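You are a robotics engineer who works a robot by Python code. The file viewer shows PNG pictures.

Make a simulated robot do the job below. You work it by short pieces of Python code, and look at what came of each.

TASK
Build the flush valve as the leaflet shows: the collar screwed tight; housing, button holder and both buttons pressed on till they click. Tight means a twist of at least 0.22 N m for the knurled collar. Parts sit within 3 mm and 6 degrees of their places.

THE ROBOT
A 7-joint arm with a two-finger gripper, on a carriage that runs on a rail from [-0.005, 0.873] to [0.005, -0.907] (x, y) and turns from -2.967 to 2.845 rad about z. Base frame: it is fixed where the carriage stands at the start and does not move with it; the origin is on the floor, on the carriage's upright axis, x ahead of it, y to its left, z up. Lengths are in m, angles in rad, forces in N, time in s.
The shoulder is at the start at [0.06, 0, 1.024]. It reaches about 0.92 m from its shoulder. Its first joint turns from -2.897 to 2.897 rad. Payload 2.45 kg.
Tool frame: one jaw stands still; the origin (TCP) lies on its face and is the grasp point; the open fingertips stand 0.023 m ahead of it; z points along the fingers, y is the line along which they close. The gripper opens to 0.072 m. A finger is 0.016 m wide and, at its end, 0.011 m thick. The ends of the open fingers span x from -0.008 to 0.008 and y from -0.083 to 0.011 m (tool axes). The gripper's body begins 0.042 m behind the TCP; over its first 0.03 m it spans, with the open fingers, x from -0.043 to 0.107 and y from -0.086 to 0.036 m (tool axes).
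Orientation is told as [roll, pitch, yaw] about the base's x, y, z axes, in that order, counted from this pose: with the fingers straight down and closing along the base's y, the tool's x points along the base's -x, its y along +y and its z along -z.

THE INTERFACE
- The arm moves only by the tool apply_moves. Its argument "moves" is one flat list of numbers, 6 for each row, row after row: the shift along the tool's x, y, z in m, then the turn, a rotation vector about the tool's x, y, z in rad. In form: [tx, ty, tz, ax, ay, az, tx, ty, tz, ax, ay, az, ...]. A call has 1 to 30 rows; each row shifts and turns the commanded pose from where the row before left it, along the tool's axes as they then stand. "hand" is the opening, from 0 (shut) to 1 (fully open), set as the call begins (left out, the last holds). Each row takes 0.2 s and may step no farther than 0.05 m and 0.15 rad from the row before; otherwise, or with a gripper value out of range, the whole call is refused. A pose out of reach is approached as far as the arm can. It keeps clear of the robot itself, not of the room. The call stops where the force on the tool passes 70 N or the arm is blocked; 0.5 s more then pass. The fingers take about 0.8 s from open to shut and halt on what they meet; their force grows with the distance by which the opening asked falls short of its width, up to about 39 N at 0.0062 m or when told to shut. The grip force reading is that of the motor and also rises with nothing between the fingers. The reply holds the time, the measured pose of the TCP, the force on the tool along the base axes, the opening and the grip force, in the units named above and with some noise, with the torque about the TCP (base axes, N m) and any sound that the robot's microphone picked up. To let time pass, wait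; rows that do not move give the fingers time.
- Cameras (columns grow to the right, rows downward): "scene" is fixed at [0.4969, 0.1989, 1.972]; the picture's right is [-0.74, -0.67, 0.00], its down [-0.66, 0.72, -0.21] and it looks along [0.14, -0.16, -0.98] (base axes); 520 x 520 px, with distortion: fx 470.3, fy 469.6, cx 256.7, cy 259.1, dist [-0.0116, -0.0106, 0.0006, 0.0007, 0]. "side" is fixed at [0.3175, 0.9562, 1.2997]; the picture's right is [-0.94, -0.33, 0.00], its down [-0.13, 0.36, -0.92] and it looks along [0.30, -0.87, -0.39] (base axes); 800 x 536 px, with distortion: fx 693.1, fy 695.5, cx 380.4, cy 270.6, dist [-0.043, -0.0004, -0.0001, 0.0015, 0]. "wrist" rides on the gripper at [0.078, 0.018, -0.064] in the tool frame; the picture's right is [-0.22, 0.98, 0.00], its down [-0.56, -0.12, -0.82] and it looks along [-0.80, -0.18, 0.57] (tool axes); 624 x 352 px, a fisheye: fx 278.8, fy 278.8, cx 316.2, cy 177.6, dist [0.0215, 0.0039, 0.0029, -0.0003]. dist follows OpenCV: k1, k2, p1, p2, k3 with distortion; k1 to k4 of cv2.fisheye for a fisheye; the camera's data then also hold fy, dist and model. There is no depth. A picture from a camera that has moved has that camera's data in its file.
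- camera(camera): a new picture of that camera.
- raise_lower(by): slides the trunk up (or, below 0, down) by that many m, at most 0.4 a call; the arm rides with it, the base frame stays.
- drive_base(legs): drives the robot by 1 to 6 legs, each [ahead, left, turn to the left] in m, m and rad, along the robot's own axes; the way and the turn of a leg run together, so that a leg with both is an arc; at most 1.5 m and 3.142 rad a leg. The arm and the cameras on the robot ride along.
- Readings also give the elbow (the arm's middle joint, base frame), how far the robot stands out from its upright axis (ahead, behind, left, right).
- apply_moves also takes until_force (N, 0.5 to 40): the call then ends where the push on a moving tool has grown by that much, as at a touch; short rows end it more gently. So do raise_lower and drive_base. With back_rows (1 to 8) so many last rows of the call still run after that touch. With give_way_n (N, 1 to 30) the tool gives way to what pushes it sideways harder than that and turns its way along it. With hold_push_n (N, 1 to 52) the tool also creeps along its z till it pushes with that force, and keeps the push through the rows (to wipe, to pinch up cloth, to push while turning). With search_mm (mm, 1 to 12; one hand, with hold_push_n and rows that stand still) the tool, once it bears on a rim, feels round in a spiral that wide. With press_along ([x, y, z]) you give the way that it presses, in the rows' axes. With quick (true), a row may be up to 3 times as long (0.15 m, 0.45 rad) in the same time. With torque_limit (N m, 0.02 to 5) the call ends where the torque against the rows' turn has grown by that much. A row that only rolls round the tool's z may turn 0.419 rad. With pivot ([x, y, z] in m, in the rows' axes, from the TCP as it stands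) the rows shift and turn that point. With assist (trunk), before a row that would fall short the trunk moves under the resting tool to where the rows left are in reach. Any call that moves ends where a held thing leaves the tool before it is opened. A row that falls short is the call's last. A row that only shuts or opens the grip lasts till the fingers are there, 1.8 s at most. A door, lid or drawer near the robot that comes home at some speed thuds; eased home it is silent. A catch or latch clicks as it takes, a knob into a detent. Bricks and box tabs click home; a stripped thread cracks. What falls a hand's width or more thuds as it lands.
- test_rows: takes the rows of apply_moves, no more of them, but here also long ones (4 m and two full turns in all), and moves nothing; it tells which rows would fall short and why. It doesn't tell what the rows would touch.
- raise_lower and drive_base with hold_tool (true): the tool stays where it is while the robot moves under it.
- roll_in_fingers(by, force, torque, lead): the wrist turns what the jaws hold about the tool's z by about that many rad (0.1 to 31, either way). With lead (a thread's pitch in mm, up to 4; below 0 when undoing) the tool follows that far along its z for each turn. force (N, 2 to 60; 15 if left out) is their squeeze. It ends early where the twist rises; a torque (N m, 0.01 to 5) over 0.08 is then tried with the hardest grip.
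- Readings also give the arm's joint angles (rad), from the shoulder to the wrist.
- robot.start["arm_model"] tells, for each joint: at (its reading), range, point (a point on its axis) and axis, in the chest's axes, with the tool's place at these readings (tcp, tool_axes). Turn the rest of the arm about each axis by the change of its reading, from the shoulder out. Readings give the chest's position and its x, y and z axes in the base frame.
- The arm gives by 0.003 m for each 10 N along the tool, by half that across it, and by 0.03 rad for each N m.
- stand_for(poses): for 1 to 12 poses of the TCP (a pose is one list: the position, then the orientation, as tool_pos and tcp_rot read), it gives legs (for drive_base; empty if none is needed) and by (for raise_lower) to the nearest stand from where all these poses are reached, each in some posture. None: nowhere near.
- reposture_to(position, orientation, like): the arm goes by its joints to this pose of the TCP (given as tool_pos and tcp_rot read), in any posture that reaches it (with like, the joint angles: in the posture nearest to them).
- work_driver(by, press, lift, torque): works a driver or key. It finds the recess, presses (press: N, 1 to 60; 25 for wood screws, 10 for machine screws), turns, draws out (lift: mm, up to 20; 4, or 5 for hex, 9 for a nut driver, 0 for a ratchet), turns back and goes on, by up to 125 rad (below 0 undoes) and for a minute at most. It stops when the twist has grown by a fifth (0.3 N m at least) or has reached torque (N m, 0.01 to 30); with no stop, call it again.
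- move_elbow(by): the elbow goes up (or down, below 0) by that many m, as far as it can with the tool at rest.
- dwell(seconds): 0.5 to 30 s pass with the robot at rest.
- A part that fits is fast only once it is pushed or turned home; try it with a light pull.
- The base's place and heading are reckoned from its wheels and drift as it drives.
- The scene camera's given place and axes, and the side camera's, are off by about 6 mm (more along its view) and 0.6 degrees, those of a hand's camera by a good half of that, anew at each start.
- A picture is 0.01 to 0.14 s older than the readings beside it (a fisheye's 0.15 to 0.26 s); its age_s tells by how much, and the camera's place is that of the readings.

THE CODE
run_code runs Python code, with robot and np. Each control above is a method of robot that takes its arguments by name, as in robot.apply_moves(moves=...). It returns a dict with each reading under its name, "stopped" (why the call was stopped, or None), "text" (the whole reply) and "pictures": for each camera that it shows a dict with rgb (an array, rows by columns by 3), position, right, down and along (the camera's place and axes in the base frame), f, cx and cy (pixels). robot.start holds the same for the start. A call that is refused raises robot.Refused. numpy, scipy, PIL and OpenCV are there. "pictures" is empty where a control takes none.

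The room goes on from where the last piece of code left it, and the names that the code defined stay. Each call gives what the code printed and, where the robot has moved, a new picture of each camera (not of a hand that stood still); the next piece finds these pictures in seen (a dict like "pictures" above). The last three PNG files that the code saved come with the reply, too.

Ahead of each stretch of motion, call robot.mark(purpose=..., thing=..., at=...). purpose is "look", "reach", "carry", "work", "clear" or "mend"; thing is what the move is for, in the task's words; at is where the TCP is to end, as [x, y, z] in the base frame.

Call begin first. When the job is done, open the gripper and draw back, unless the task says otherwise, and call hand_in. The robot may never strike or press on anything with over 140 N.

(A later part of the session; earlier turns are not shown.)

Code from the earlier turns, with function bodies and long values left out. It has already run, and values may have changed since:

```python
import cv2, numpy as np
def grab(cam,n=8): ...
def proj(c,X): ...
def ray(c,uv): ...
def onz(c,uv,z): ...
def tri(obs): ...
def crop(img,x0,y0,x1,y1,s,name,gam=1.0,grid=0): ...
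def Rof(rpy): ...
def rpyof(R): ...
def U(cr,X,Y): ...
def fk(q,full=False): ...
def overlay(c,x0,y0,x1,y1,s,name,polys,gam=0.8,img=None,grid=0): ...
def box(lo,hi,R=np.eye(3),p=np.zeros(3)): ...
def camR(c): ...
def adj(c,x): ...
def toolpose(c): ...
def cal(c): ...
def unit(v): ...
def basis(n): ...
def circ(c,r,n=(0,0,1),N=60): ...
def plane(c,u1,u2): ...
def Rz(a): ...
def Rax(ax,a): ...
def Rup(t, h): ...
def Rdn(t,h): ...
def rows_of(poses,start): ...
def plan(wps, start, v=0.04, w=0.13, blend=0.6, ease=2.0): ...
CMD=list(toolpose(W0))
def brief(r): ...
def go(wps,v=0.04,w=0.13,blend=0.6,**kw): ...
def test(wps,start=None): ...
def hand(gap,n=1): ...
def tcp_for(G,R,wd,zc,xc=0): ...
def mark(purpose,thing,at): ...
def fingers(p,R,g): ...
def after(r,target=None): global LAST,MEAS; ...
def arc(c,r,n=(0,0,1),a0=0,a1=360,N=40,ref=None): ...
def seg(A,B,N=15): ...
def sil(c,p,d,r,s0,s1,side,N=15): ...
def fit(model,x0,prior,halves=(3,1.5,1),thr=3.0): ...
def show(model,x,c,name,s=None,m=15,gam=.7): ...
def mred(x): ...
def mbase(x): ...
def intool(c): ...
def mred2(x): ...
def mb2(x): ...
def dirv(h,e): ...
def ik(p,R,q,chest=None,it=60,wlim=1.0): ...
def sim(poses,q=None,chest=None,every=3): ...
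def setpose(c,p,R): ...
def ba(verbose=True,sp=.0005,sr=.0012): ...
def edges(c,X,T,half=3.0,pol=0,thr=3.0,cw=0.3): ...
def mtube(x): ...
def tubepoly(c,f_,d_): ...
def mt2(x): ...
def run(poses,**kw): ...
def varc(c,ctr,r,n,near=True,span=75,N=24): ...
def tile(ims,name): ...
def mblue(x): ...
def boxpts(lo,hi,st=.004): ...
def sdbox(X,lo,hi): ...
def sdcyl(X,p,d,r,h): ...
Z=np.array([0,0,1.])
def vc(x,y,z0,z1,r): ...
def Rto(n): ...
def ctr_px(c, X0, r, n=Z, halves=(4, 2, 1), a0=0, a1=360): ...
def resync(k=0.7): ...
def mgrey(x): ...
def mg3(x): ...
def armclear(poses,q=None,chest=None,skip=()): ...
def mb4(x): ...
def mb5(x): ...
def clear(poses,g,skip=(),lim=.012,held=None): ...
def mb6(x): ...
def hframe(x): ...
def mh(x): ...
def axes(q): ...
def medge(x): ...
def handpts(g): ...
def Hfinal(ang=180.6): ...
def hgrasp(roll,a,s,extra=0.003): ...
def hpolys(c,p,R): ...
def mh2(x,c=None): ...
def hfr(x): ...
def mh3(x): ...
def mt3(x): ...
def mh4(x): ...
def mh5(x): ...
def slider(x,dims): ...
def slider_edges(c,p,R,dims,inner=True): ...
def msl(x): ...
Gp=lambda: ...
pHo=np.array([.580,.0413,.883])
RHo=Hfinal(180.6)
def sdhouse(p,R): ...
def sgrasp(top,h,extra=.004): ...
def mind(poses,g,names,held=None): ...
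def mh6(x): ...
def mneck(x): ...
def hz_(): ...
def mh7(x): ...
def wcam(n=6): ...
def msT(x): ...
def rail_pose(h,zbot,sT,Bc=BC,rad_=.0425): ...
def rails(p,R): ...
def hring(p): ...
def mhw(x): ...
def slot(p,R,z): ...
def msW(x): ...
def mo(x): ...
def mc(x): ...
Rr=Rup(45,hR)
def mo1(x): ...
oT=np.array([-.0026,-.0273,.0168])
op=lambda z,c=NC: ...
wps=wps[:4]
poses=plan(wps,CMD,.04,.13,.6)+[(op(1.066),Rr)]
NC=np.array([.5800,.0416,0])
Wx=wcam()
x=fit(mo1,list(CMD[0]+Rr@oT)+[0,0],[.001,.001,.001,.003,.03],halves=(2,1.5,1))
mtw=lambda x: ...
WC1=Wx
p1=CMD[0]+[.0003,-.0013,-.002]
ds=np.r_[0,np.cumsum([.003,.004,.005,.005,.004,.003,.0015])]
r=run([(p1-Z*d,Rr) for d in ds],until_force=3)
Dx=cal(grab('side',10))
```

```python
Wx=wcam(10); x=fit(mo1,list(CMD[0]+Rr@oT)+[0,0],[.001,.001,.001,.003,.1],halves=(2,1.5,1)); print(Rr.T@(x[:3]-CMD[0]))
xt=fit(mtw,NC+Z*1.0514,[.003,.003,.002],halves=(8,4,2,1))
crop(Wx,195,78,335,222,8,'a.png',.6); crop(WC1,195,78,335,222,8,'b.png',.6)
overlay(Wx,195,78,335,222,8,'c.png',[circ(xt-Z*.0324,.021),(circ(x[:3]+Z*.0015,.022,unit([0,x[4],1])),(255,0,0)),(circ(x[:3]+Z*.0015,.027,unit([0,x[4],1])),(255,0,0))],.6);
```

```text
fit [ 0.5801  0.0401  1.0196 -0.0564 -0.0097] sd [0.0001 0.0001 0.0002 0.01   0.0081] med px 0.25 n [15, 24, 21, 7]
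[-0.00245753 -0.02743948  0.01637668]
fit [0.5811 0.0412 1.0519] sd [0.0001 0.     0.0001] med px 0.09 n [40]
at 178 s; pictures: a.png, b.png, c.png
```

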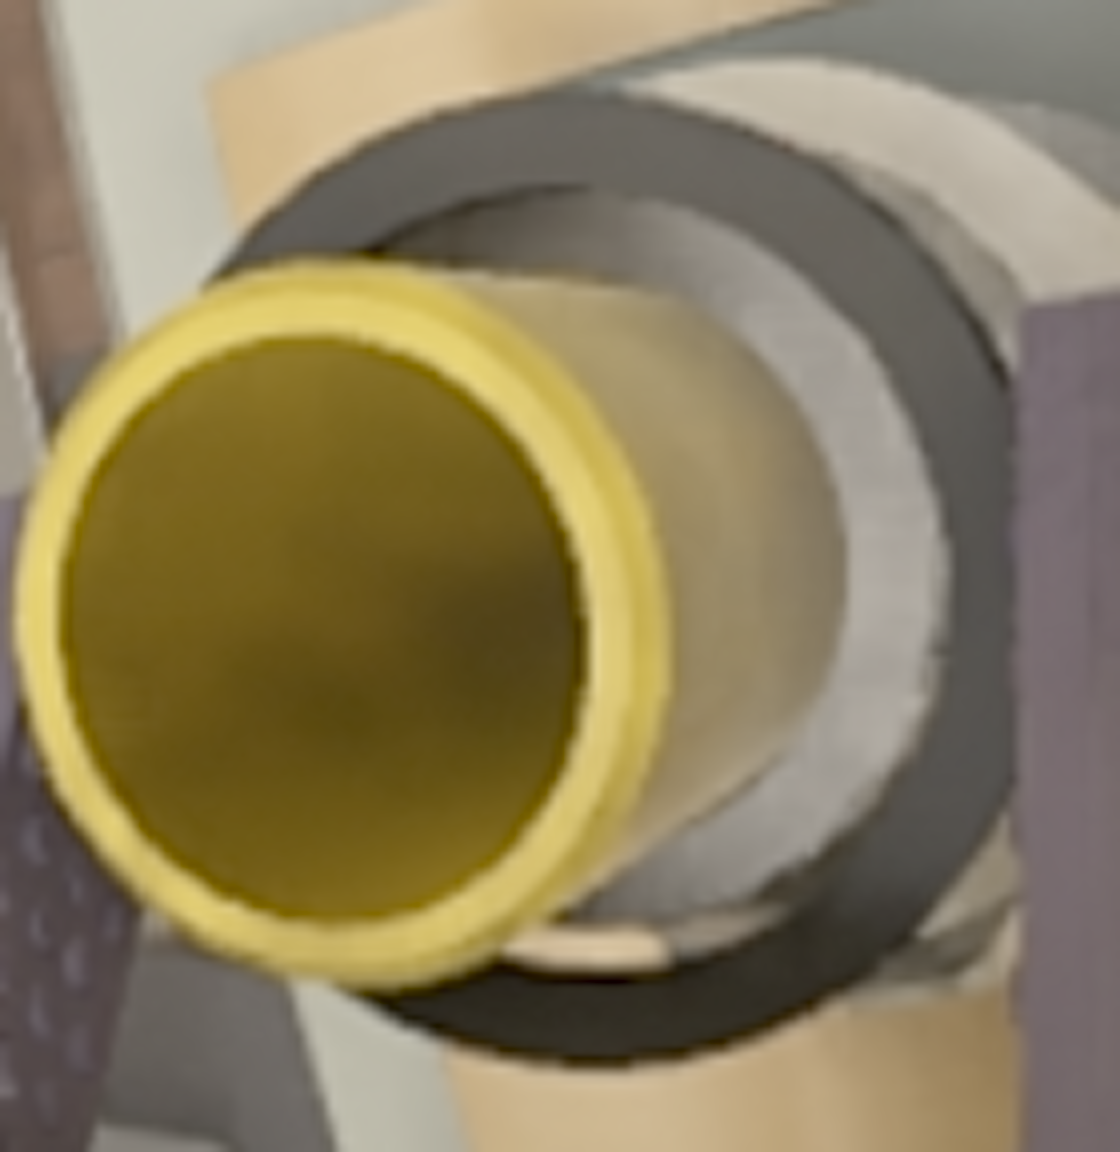

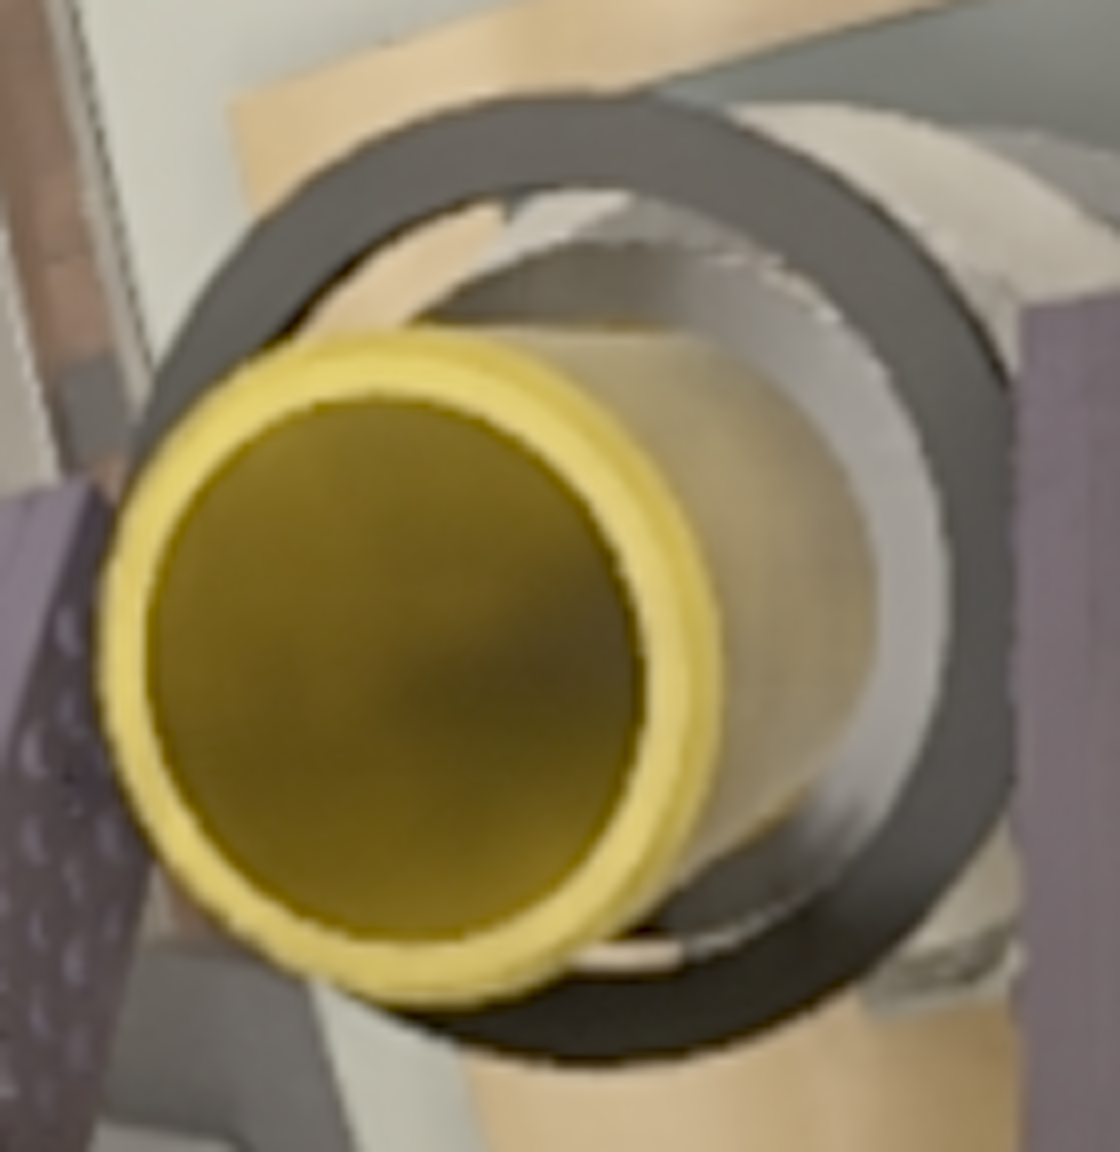

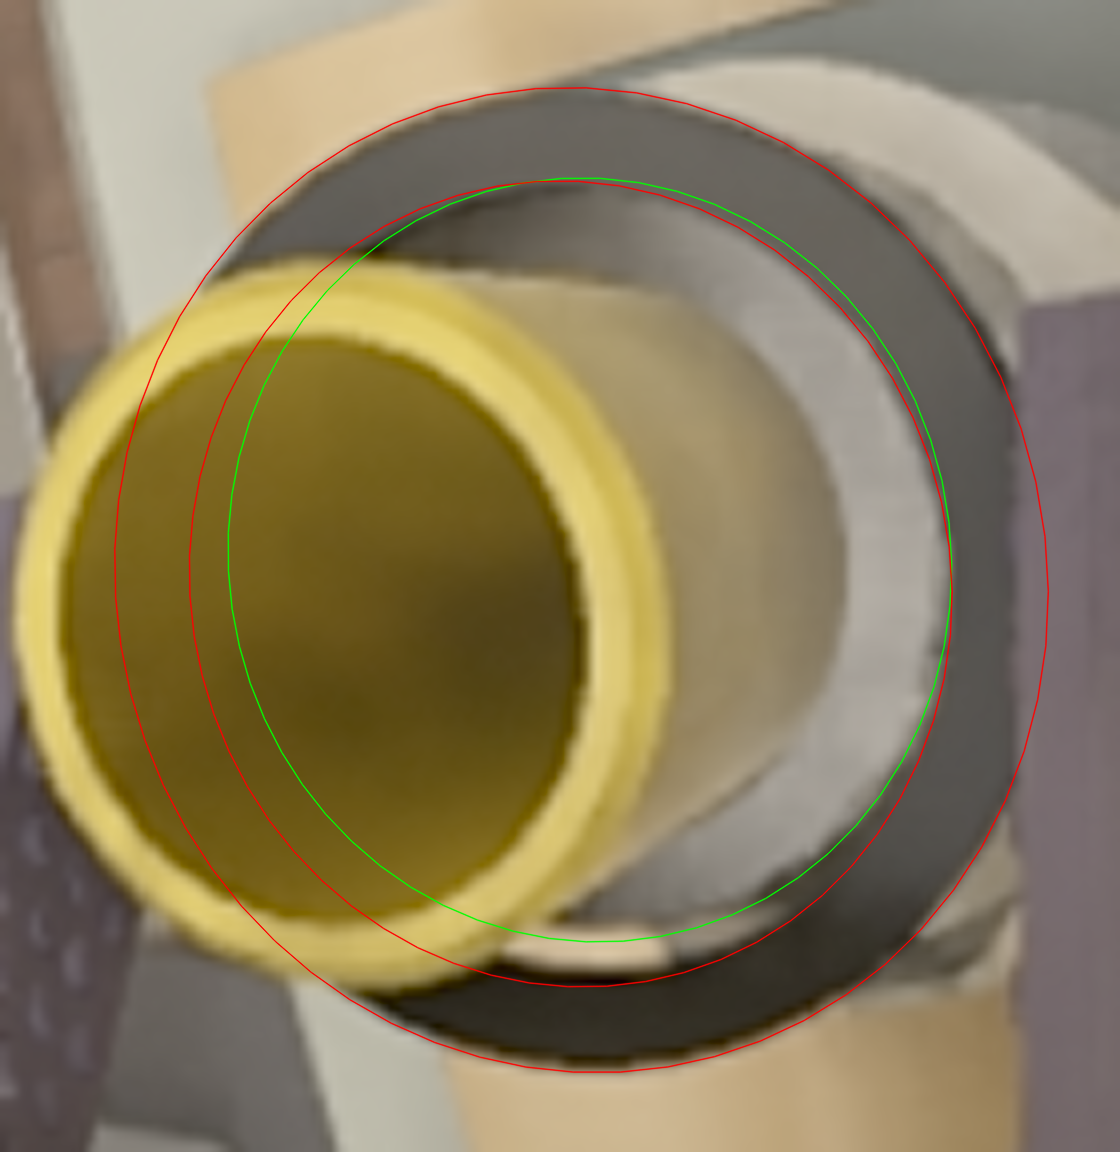

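```python
p1=CMD[0]+[.0005,.0012,.001]
r=run([(p1,Rr),(p1,Rr)])
Wx=wcam(10); xt=fit(mtw,NC+Z*1.0514,[.003,.003,.002],halves=(8,4,2,1)); print(CMD[0]+Rr@[-.00245,-.02744,.0164])
crop(Wx,195,78,335,222,8,'a.png',.6);
```

```text
time_s: 178.9 | tool_pos: [0.6076, 0.0286, 1.0337] | tcp_rot: [-0.009, 0.785, -1.645] | wrist_force: [0.3, -0.3, -0.1] | moment: [0.0, -0.01, 0.03] | finger_gap: 0.0529 | grasp_force: 22.7 | joint angles: [0.241, 1.55, 1.95, 1.482, 2.162, -1.408, 0.14] | joints allow a turn about the tool's z of: [3.491, -3.316] | chest position: [0.0021, -0.3065, 1.0208]
  meas [0.6063 0.03   1.0348] err mm [-1.1  0.4  0.9] deg [-0.01  0.27 -0.11]
fit [0.5806 0.0418 1.0534] sd [0.0001 0.     0.0001] med px 0.08 n [40]
[0.58064801 0.04133342 1.02058891]
at 179 s; pictures: scene, wrist, side, a.png
```

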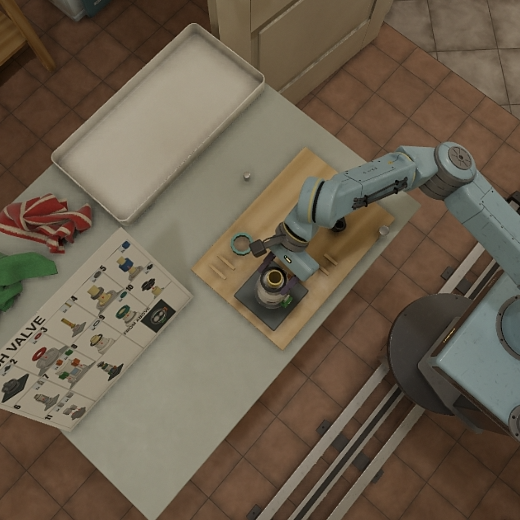

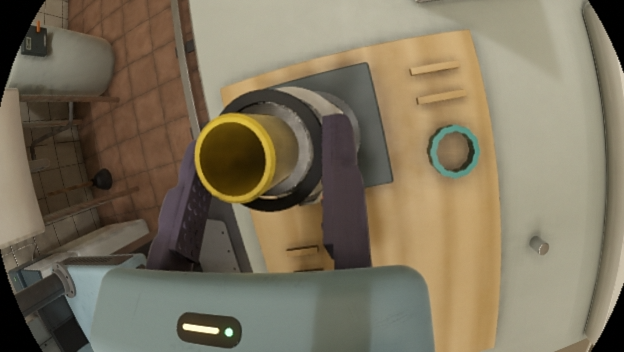

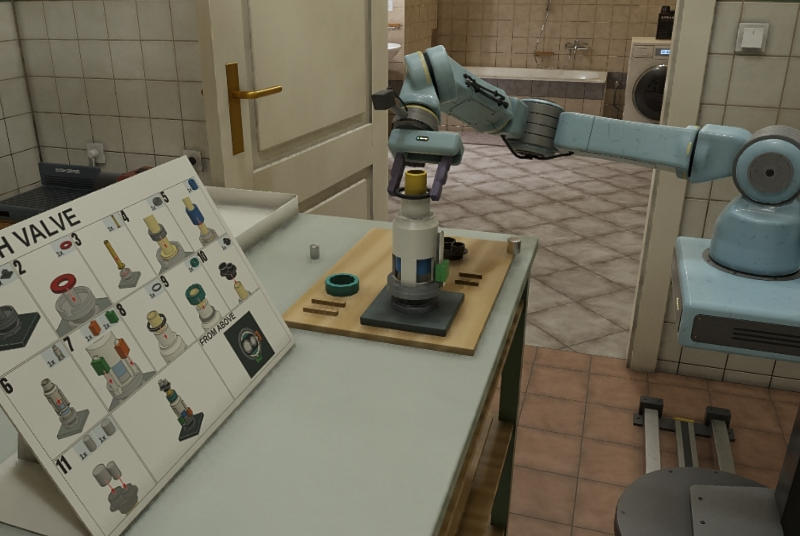

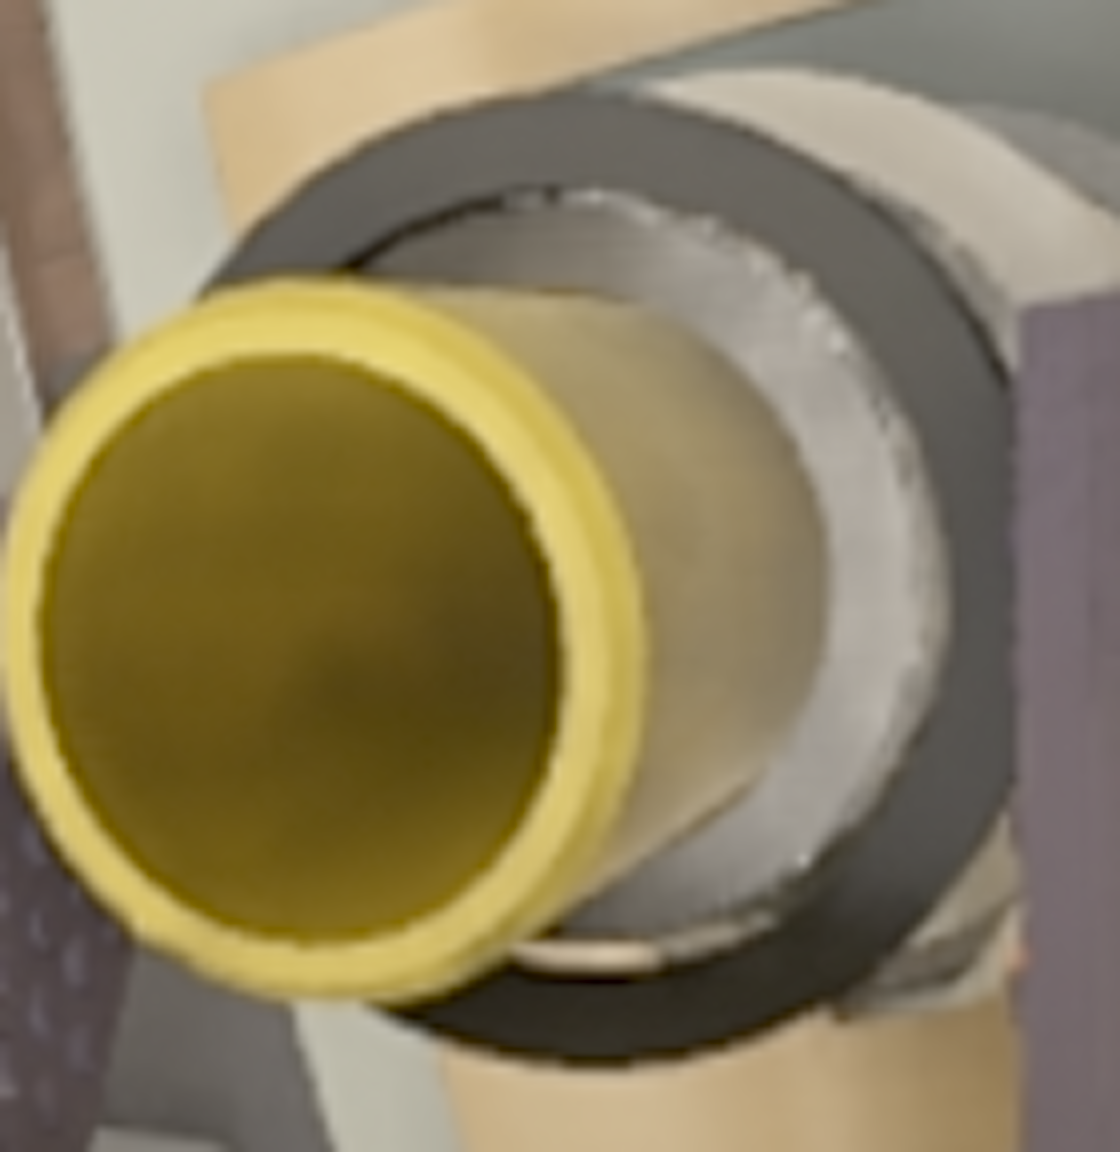

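```python
p1=CMD[0]+[-.0002,.0005,-.0015]
ds=np.r_[0,np.cumsum([.003,.005,.005,.004,.0025,.001])]
r=run([(p1-Z*d,Rr) for d in ds],until_force=3); print(r.get('heard'),CMD[0]+Rr@oT)
Dx=cal(grab('side',10)); crop(Dx,365,140,475,250,9,'c.png',.7);
```

```text
time_s: 180.1 | tool_pos: [0.6075, 0.0298, 1.0337] | tcp_rot: [-0.009, 0.785, -1.645] | wrist_force: [0.3, -0.7, 0.1] | moment: [-0.01, 0.0, 0.01] | finger_gap: 0.0529 | grasp_force: 22.6 | joint angles: [0.241, 1.548, 1.944, 1.484, 2.162, -1.401, 0.138] | joints allow a turn about the tool's z of: [3.491, -3.316] | chest position: [0.0021, -0.3065, 1.0207] | heard: pop | stopped in row 3: the force on the tool changed by as much as was asked; the commanded pose now lies on the row's line, as far along as the tool got
  meas [0.606  0.0313 1.0336] err mm [-1.1  1.2 21.6] deg [ 0.1   0.24 -0.06]
  STOP: stopped in row 3: the force on the tool changed by as much as was asked; the commanded pose now lies on the row's line, as far along as the tool got [0.606  0.0313 1.0336]
  CMD [0.6073 0.0298 1.0333]
pop [0.58072 0.0417  1.0196 ]
at 180 s; pictures: scene, wrist, side, c.png
```

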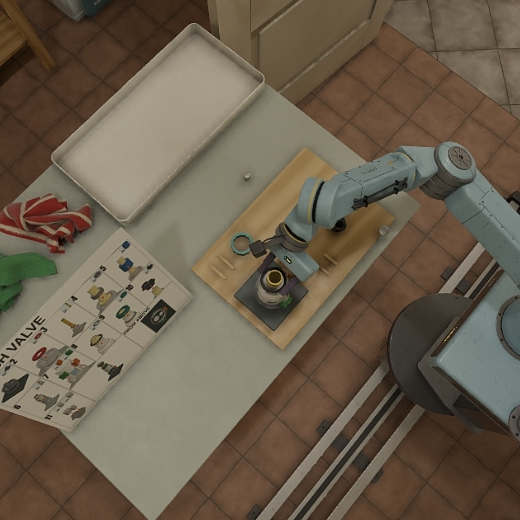

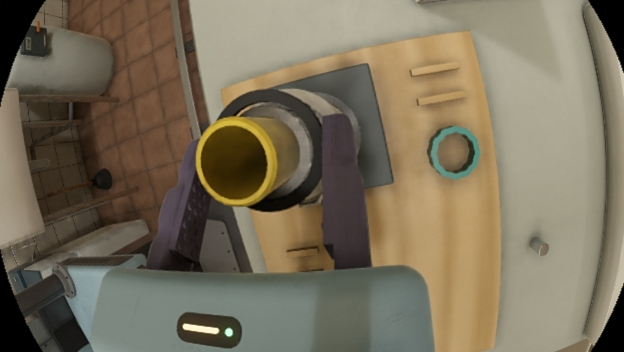

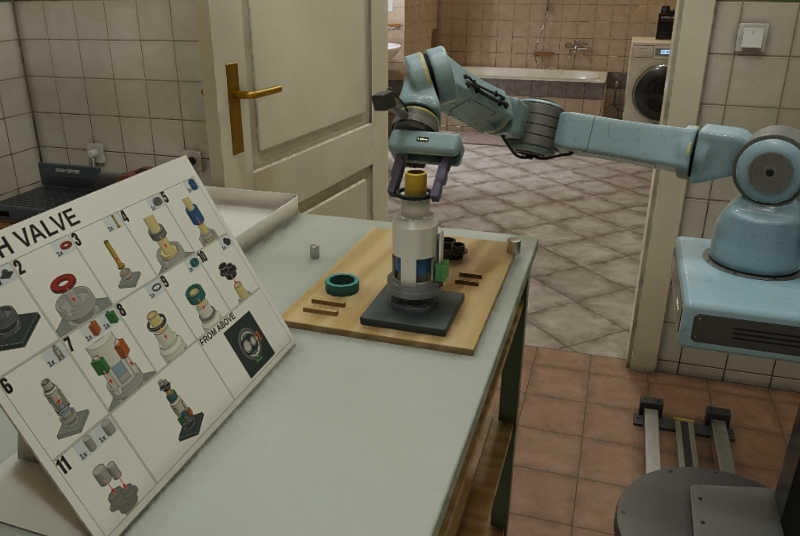

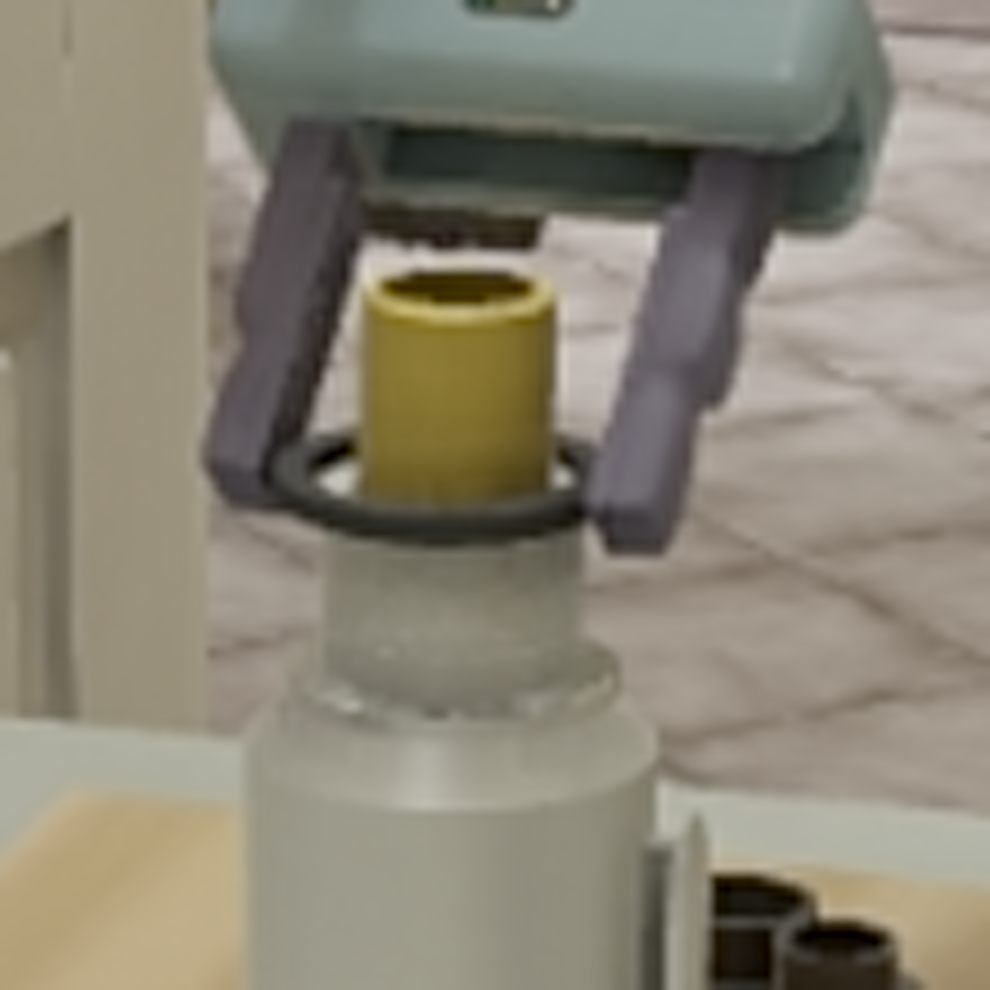

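```python
Wx=wcam(10); xt=fit(mtw,NC+Z*1.0514,[.003,.003,.002],halves=(8,4,2,1)); print(CMD[0]+Rr@[-.00245,-.02744,.0164])
x=fit(mo1,list(CMD[0]+Rr@oT)+[0,0],[.001,.001,.001,.003,.1],halves=(2,1.5,1)); print(Rr.T@(x[:3]-CMD[0]))
crop(Wx,195,78,335,222,8,'a.png',.6)
Sx=cal(grab('scene',10)); Dx=cal(grab('side',14))
overlay(Dx,385,160,450,240,14,'b.png',hpolys(Dx,pHo,RHo)[:5]+[(circ([.58,.0413,1.0205],.027),(255,0,0))],.7); crop(Sx,250,255,300,305,20,'c.png',.7);
```

```text
fit [0.5808 0.0408 1.0528] sd [0.0001 0.     0.0001] med px 0.1 n [40]
[0.58056801 0.04153342 1.01998891]
fit [ 0.5805  0.0415  1.0201 -0.0648  0.0005] sd [0.0001 0.     0.0002 0.0098 0.0077] med px 0.23 n [16, 20, 19, 4]
[-0.00237213 -0.02746805  0.01629721]
at 180 s; pictures: a.png, b.png, c.png
```

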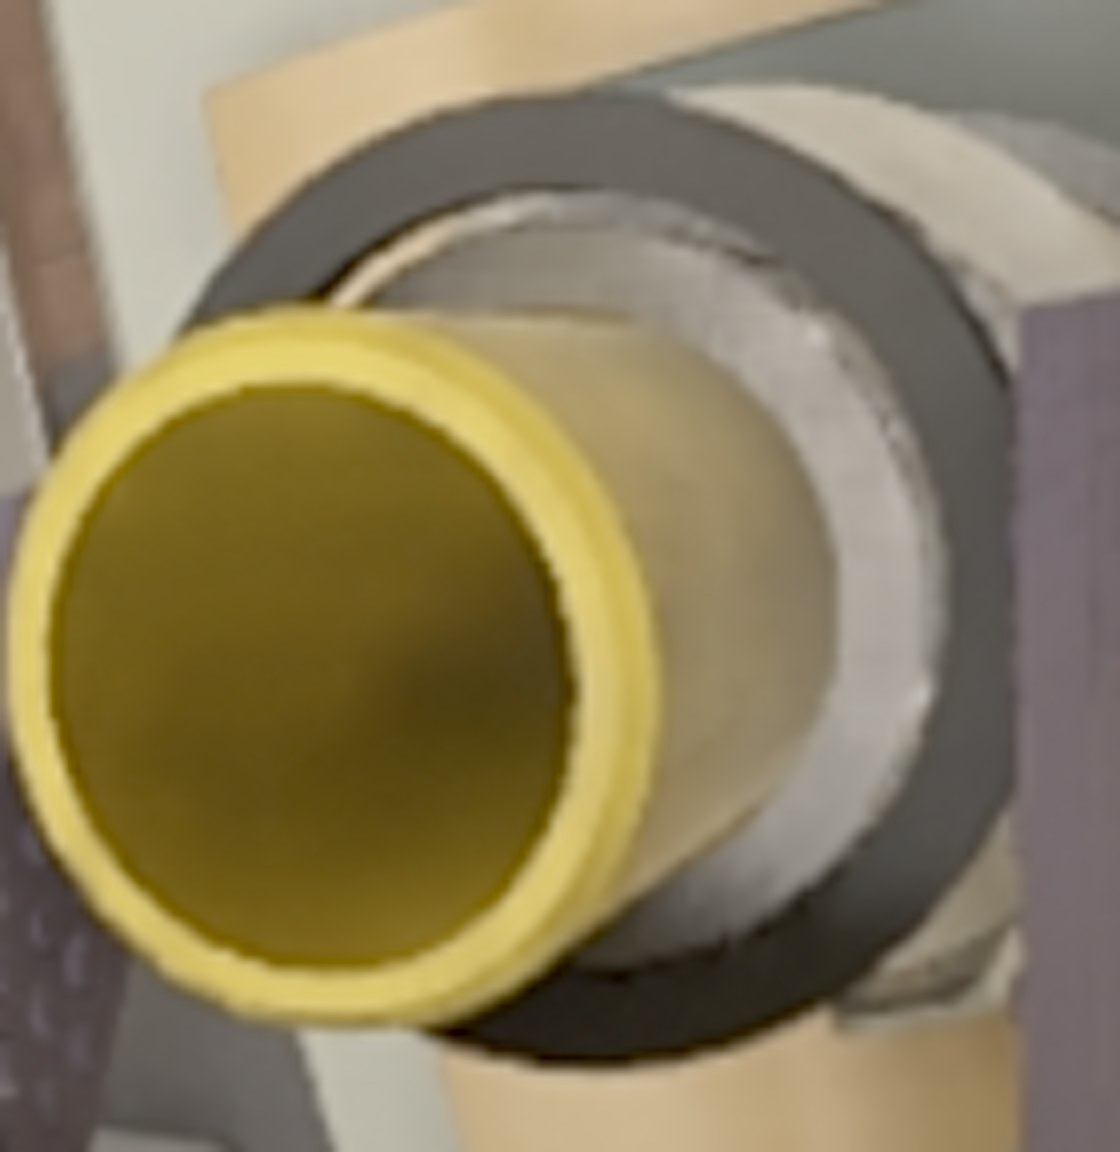

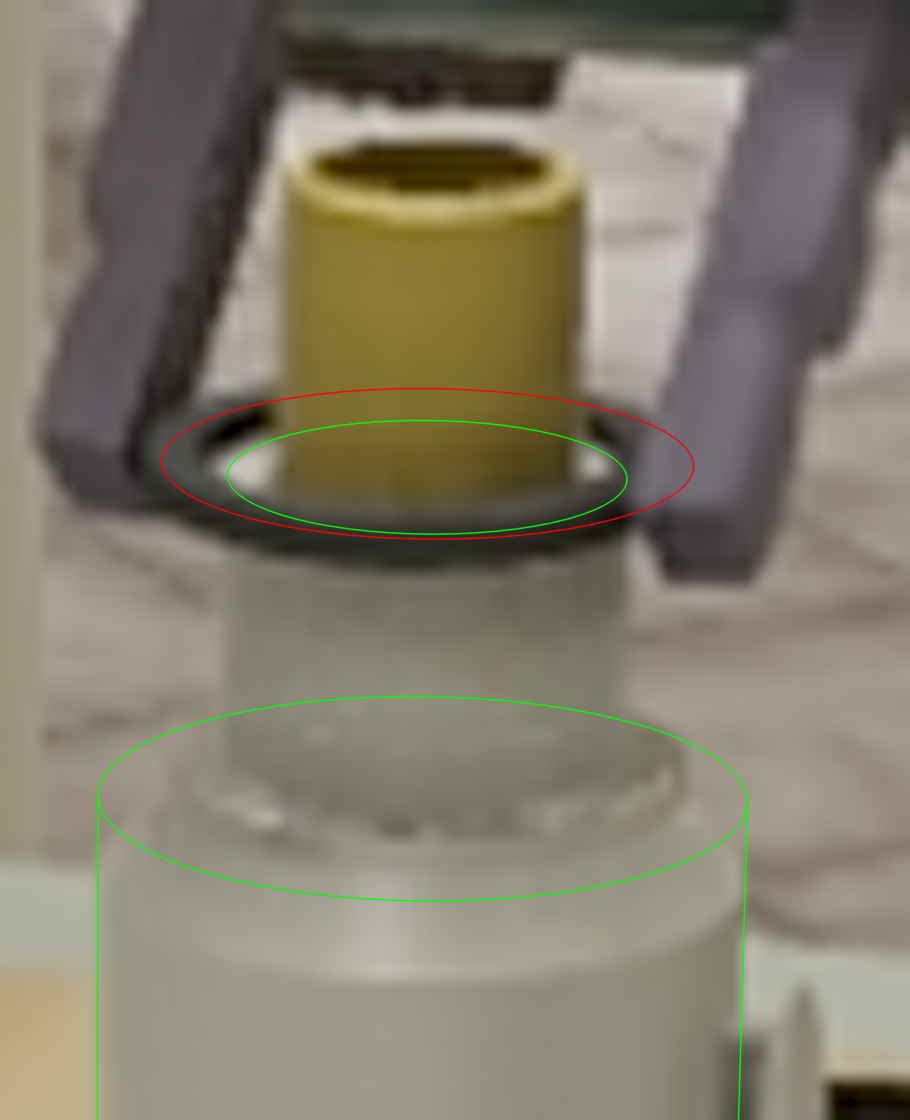

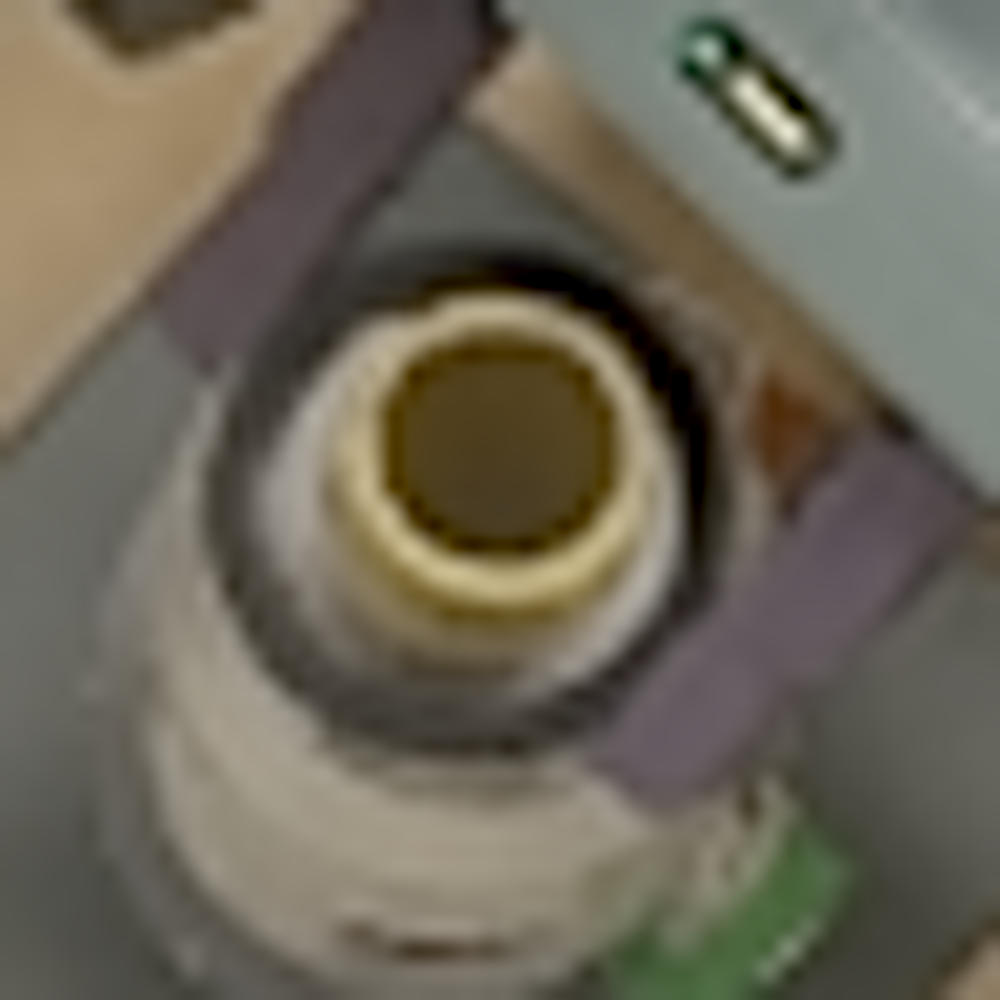

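```python
p1=CMD[0]+[-.0005,-.0006,-.0003]
r=run([(p1,Rr),(p1-Z*.0004,Rr),(p1-Z*.001,Rr),(p1-Z*.0018,Rr),(p1-Z*.0028,Rr),(p1-Z*.004,Rr)],until_force=3); print(r.get('heard'),CMD[0]+Rr@oT)
Wx=wcam(10); xt=fit(mtw,NC+Z*1.0514,[.003,.003,.002],halves=(8,4,2,1)); print(CMD[0]+Rr@[-.00245,-.02744,.0164]); crop(Wx,185,78,335,222,7,'a.png',.6);
```

```text
time_s: 181.6 | tool_pos: [0.6056, 0.0302, 1.0285] | tcp_rot: [-0.005, 0.785, -1.644] | wrist_force: [-0.1, -0.2, 0.5] | moment: [0.01, -0.02, 0.02] | finger_gap: 0.0529 | grasp_force: 22.4 | joint angles: [0.246, 1.555, 1.939, 1.492, 2.154, -1.395, 0.138] | joints allow a turn about the tool's z of: [3.491, -3.316] | chest position: [0.0022, -0.3065, 1.0208] | heard: snap
  meas [0.6057 0.0311 1.0289] err mm [-1.   2.  -0.1] deg [-0.03  0.35 -0.04]
snap [0.58022 0.0411  1.0153 ]
fit [0.5805 0.0402 1.0521] sd [0.0001 0.     0.0001] med px 0.11 n [40]
[0.58006801 0.04093342 1.01568891]
at 182 s; pictures: scene, wrist, side, a.png
```

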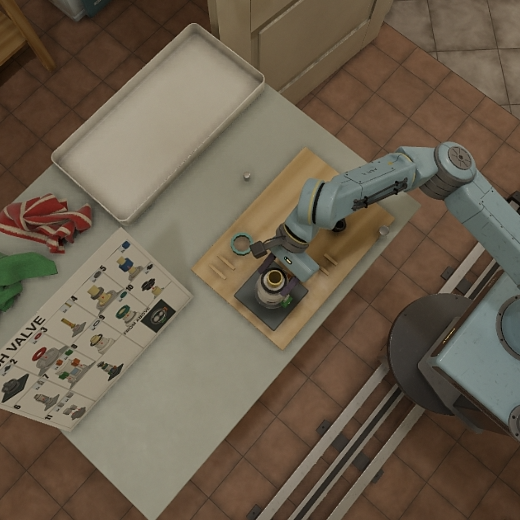

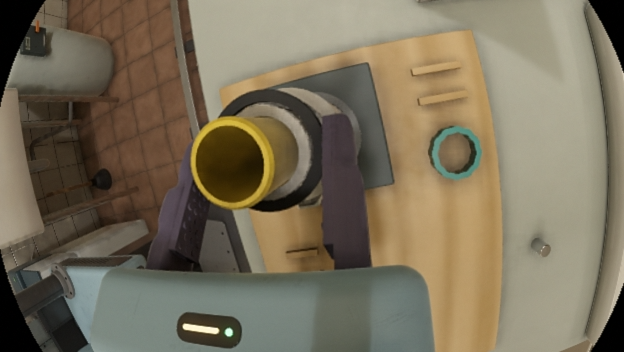

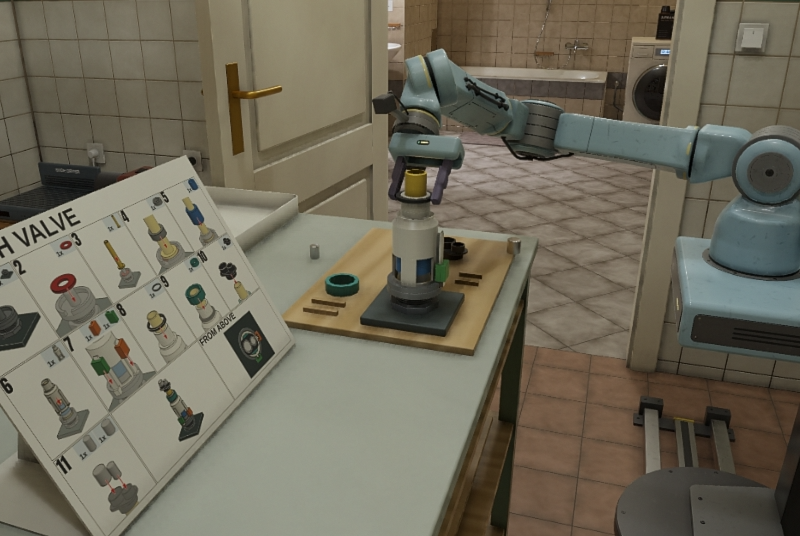

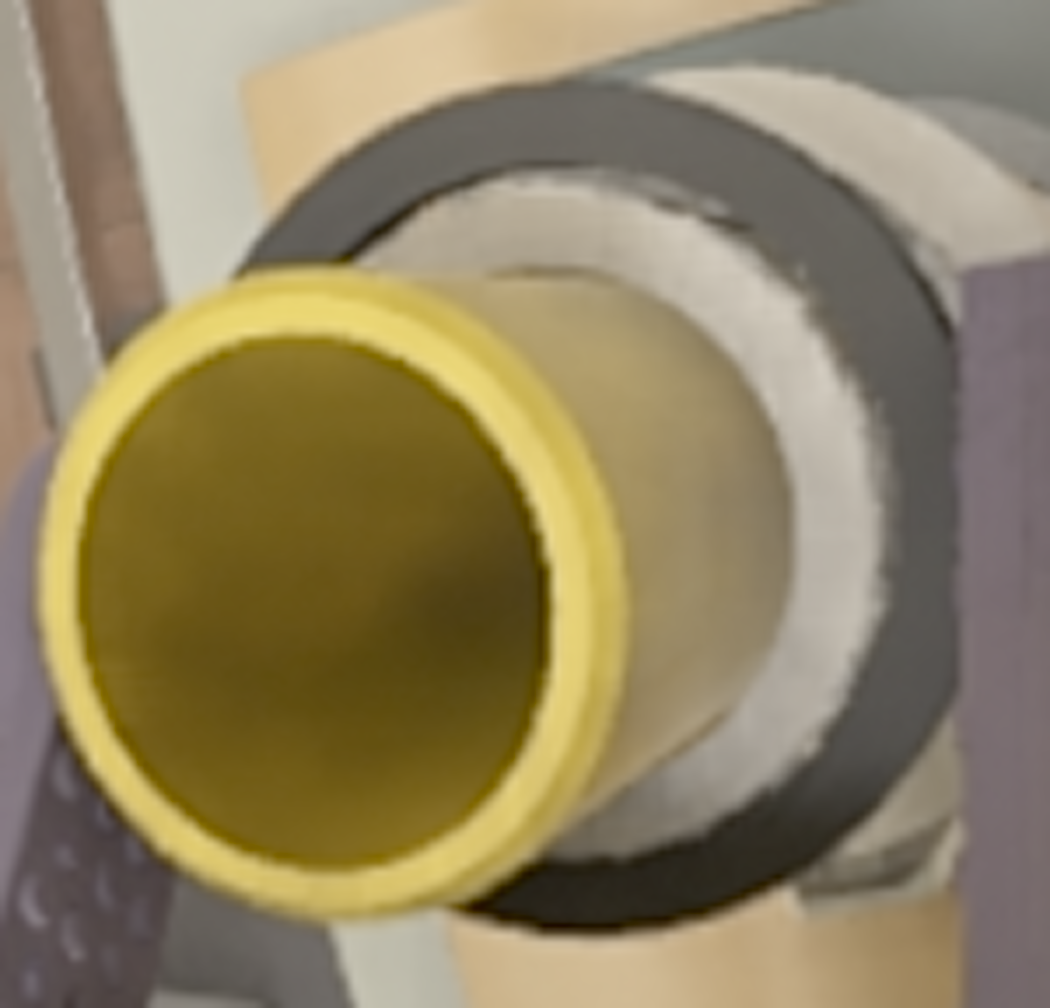

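```python
p1=CMD[0]+[.0001,-.0004,0]
ds=np.cumsum([.003,.004,.004,.003,.0018,.001])
r=run([(p1-Z*d,Rr) for d in ds],until_force=3); print(r.get('heard'),CMD[0]+Rr@oT)
Dx=cal(grab('side',10)); crop(Dx,365,140,475,250,9,'c.png',.7);
```

```text
time_s: 183.1 | tool_pos: [0.6064, 0.0278, 1.0117] | tcp_rot: [-0.007, 0.786, -1.648] | wrist_force: [0.1, 0.4, 1.2] | moment: [0.04, 0.1, -0.01] | finger_gap: 0.0529 | grasp_force: 22.2 | joint angles: [0.255, 1.58, 1.923, 1.51, 2.129, -1.37, 0.127] | joints allow a turn about the tool's z of: [3.491, -3.316] | chest position: [0.0021, -0.3066, 1.0208]
  meas [0.6052 0.0296 1.0118] err mm [-1.6  0.9 -0.4] deg [ 0.08  0.41 -0.05]
None [0.58032 0.0407  0.9985 ]
at 183 s; pictures: scene, wrist, side, c.png
```

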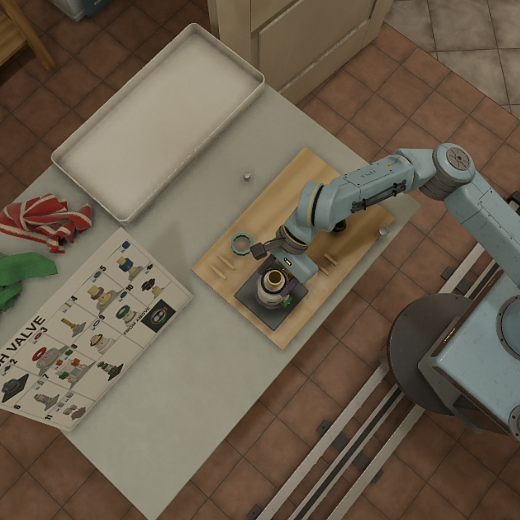

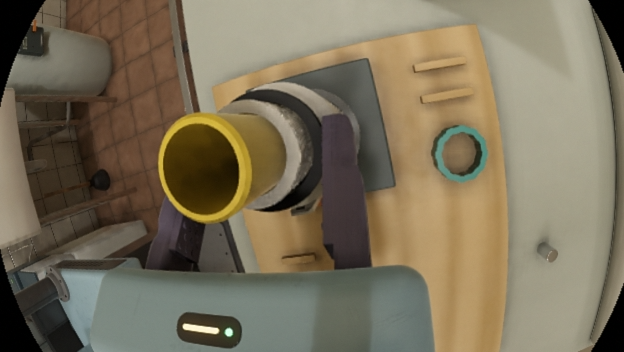

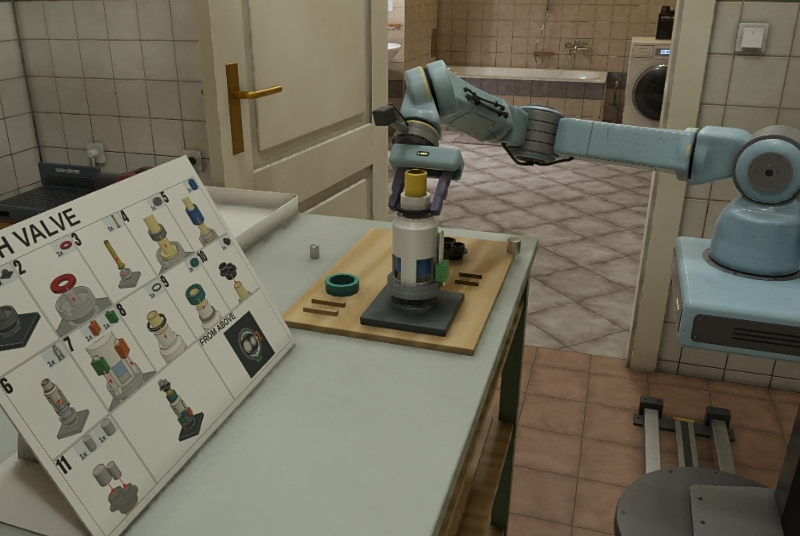

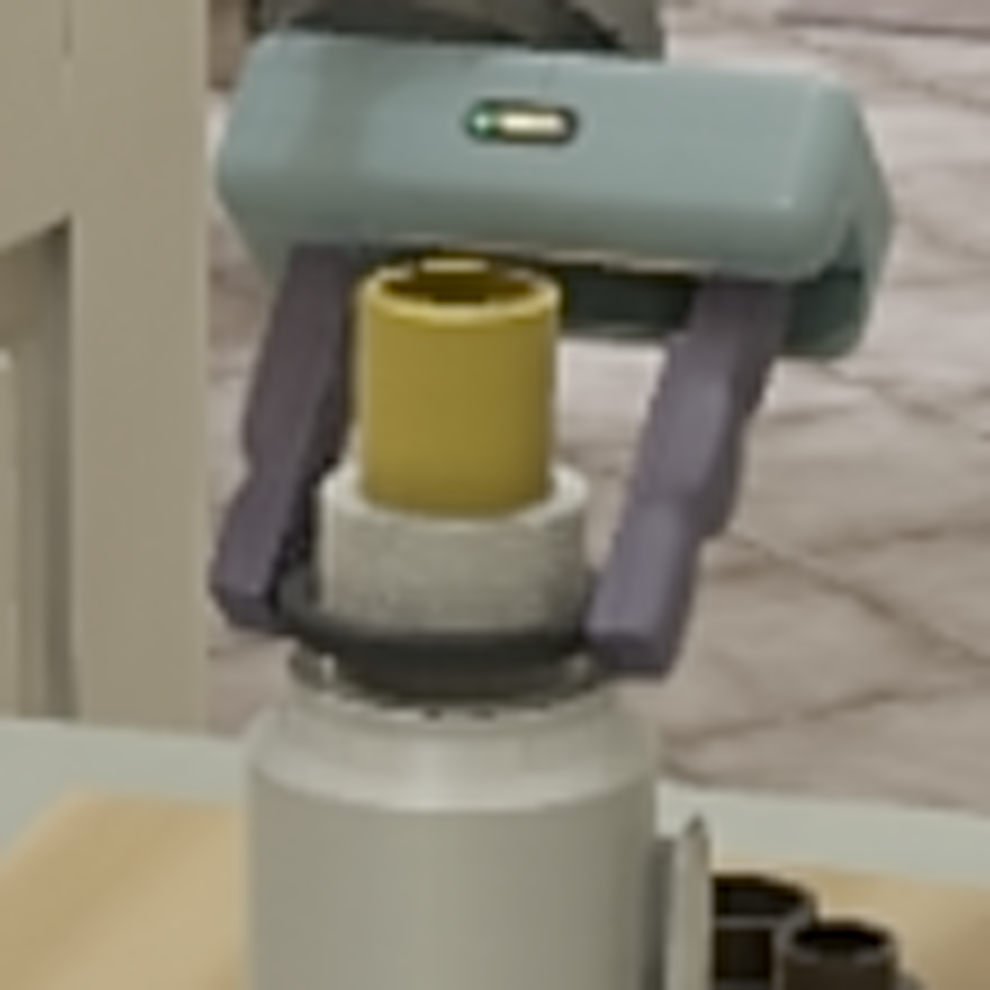

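```python
Dx=cal(grab('side',20)); crop(Dx,125,225,295,395,6,'a.png',.8)
CC=np.array([.7150,-.0020,.8404]); hC=68.8; Rc=Rup(0,hC); zc=.023-(.8404-.8344)
pcg=tcp_for(CC,Rc,.056+.004,zc); print(pcg)
p0=CMD[0].copy(); pa=p0+Rr[:,1]*.003-Rr[:,2]*.003
hov=pcg+Z*.03+Rc[:,1]*.002
wps=[(pa-Rr[:,2]*.06,Rr,.03),(np.array([.69,-.035,1.035]),Rup(28,80)),(np.array([.742,-.02,.96]),Rup(6,71)),(hov,Rc,.03)]
poses=[(pa,Rr)]+plan(wps,[pa,Rr],.04,.135,.6)+[(hov,Rc)]
clear(poses,.068,lim=.025); q=armclear(poses); sim(poses+[(pcg,Rc)]); test(wps+[(pcg,Rc)]); clear([(pcg,Rc)],.068,lim=.02)
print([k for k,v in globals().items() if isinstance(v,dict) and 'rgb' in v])
```

```text
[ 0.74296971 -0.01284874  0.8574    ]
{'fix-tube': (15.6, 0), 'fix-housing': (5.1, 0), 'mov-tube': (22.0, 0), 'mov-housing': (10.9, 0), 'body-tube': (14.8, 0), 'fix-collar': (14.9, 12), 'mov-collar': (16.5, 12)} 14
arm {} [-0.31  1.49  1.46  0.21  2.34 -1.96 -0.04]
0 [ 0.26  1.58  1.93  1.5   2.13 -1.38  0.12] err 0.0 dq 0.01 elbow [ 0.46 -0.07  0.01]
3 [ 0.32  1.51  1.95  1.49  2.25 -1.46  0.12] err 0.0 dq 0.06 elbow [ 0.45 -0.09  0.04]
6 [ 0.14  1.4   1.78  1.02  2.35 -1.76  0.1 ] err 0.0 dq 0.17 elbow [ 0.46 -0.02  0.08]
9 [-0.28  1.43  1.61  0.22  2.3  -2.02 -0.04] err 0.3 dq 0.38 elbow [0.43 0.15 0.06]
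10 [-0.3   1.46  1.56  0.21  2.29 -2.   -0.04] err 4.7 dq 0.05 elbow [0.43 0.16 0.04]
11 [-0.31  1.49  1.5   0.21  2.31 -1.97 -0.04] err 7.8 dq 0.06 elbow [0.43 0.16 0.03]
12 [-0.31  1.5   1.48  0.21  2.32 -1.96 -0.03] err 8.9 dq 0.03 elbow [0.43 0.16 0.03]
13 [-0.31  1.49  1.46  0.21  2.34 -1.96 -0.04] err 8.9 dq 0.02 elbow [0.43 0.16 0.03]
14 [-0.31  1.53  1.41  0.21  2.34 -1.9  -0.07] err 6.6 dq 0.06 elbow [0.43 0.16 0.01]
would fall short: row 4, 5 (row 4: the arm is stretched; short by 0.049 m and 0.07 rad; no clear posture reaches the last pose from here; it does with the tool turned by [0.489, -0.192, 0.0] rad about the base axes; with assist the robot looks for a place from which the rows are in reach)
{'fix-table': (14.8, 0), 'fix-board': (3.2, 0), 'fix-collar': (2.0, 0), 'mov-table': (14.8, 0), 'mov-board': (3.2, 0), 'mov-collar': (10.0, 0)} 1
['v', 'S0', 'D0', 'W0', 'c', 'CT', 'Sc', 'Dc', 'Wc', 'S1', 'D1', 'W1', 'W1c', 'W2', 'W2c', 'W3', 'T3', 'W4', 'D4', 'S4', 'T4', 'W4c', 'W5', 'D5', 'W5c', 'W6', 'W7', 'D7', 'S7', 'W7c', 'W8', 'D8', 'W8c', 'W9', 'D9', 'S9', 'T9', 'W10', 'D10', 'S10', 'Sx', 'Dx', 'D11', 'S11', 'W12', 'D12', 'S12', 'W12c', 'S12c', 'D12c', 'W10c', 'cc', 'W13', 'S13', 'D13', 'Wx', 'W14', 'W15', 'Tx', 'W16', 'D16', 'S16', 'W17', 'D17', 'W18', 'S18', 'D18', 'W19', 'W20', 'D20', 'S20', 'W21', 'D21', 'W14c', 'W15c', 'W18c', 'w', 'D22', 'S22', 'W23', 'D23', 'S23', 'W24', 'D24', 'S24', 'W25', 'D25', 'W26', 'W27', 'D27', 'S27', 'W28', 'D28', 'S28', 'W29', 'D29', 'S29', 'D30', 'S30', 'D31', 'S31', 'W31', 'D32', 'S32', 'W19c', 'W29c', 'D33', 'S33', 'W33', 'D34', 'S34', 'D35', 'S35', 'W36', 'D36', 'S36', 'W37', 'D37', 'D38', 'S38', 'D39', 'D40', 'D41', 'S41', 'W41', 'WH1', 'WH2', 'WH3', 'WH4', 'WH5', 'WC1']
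at 183 s; pictures: scene, wrist, side, a.png
```

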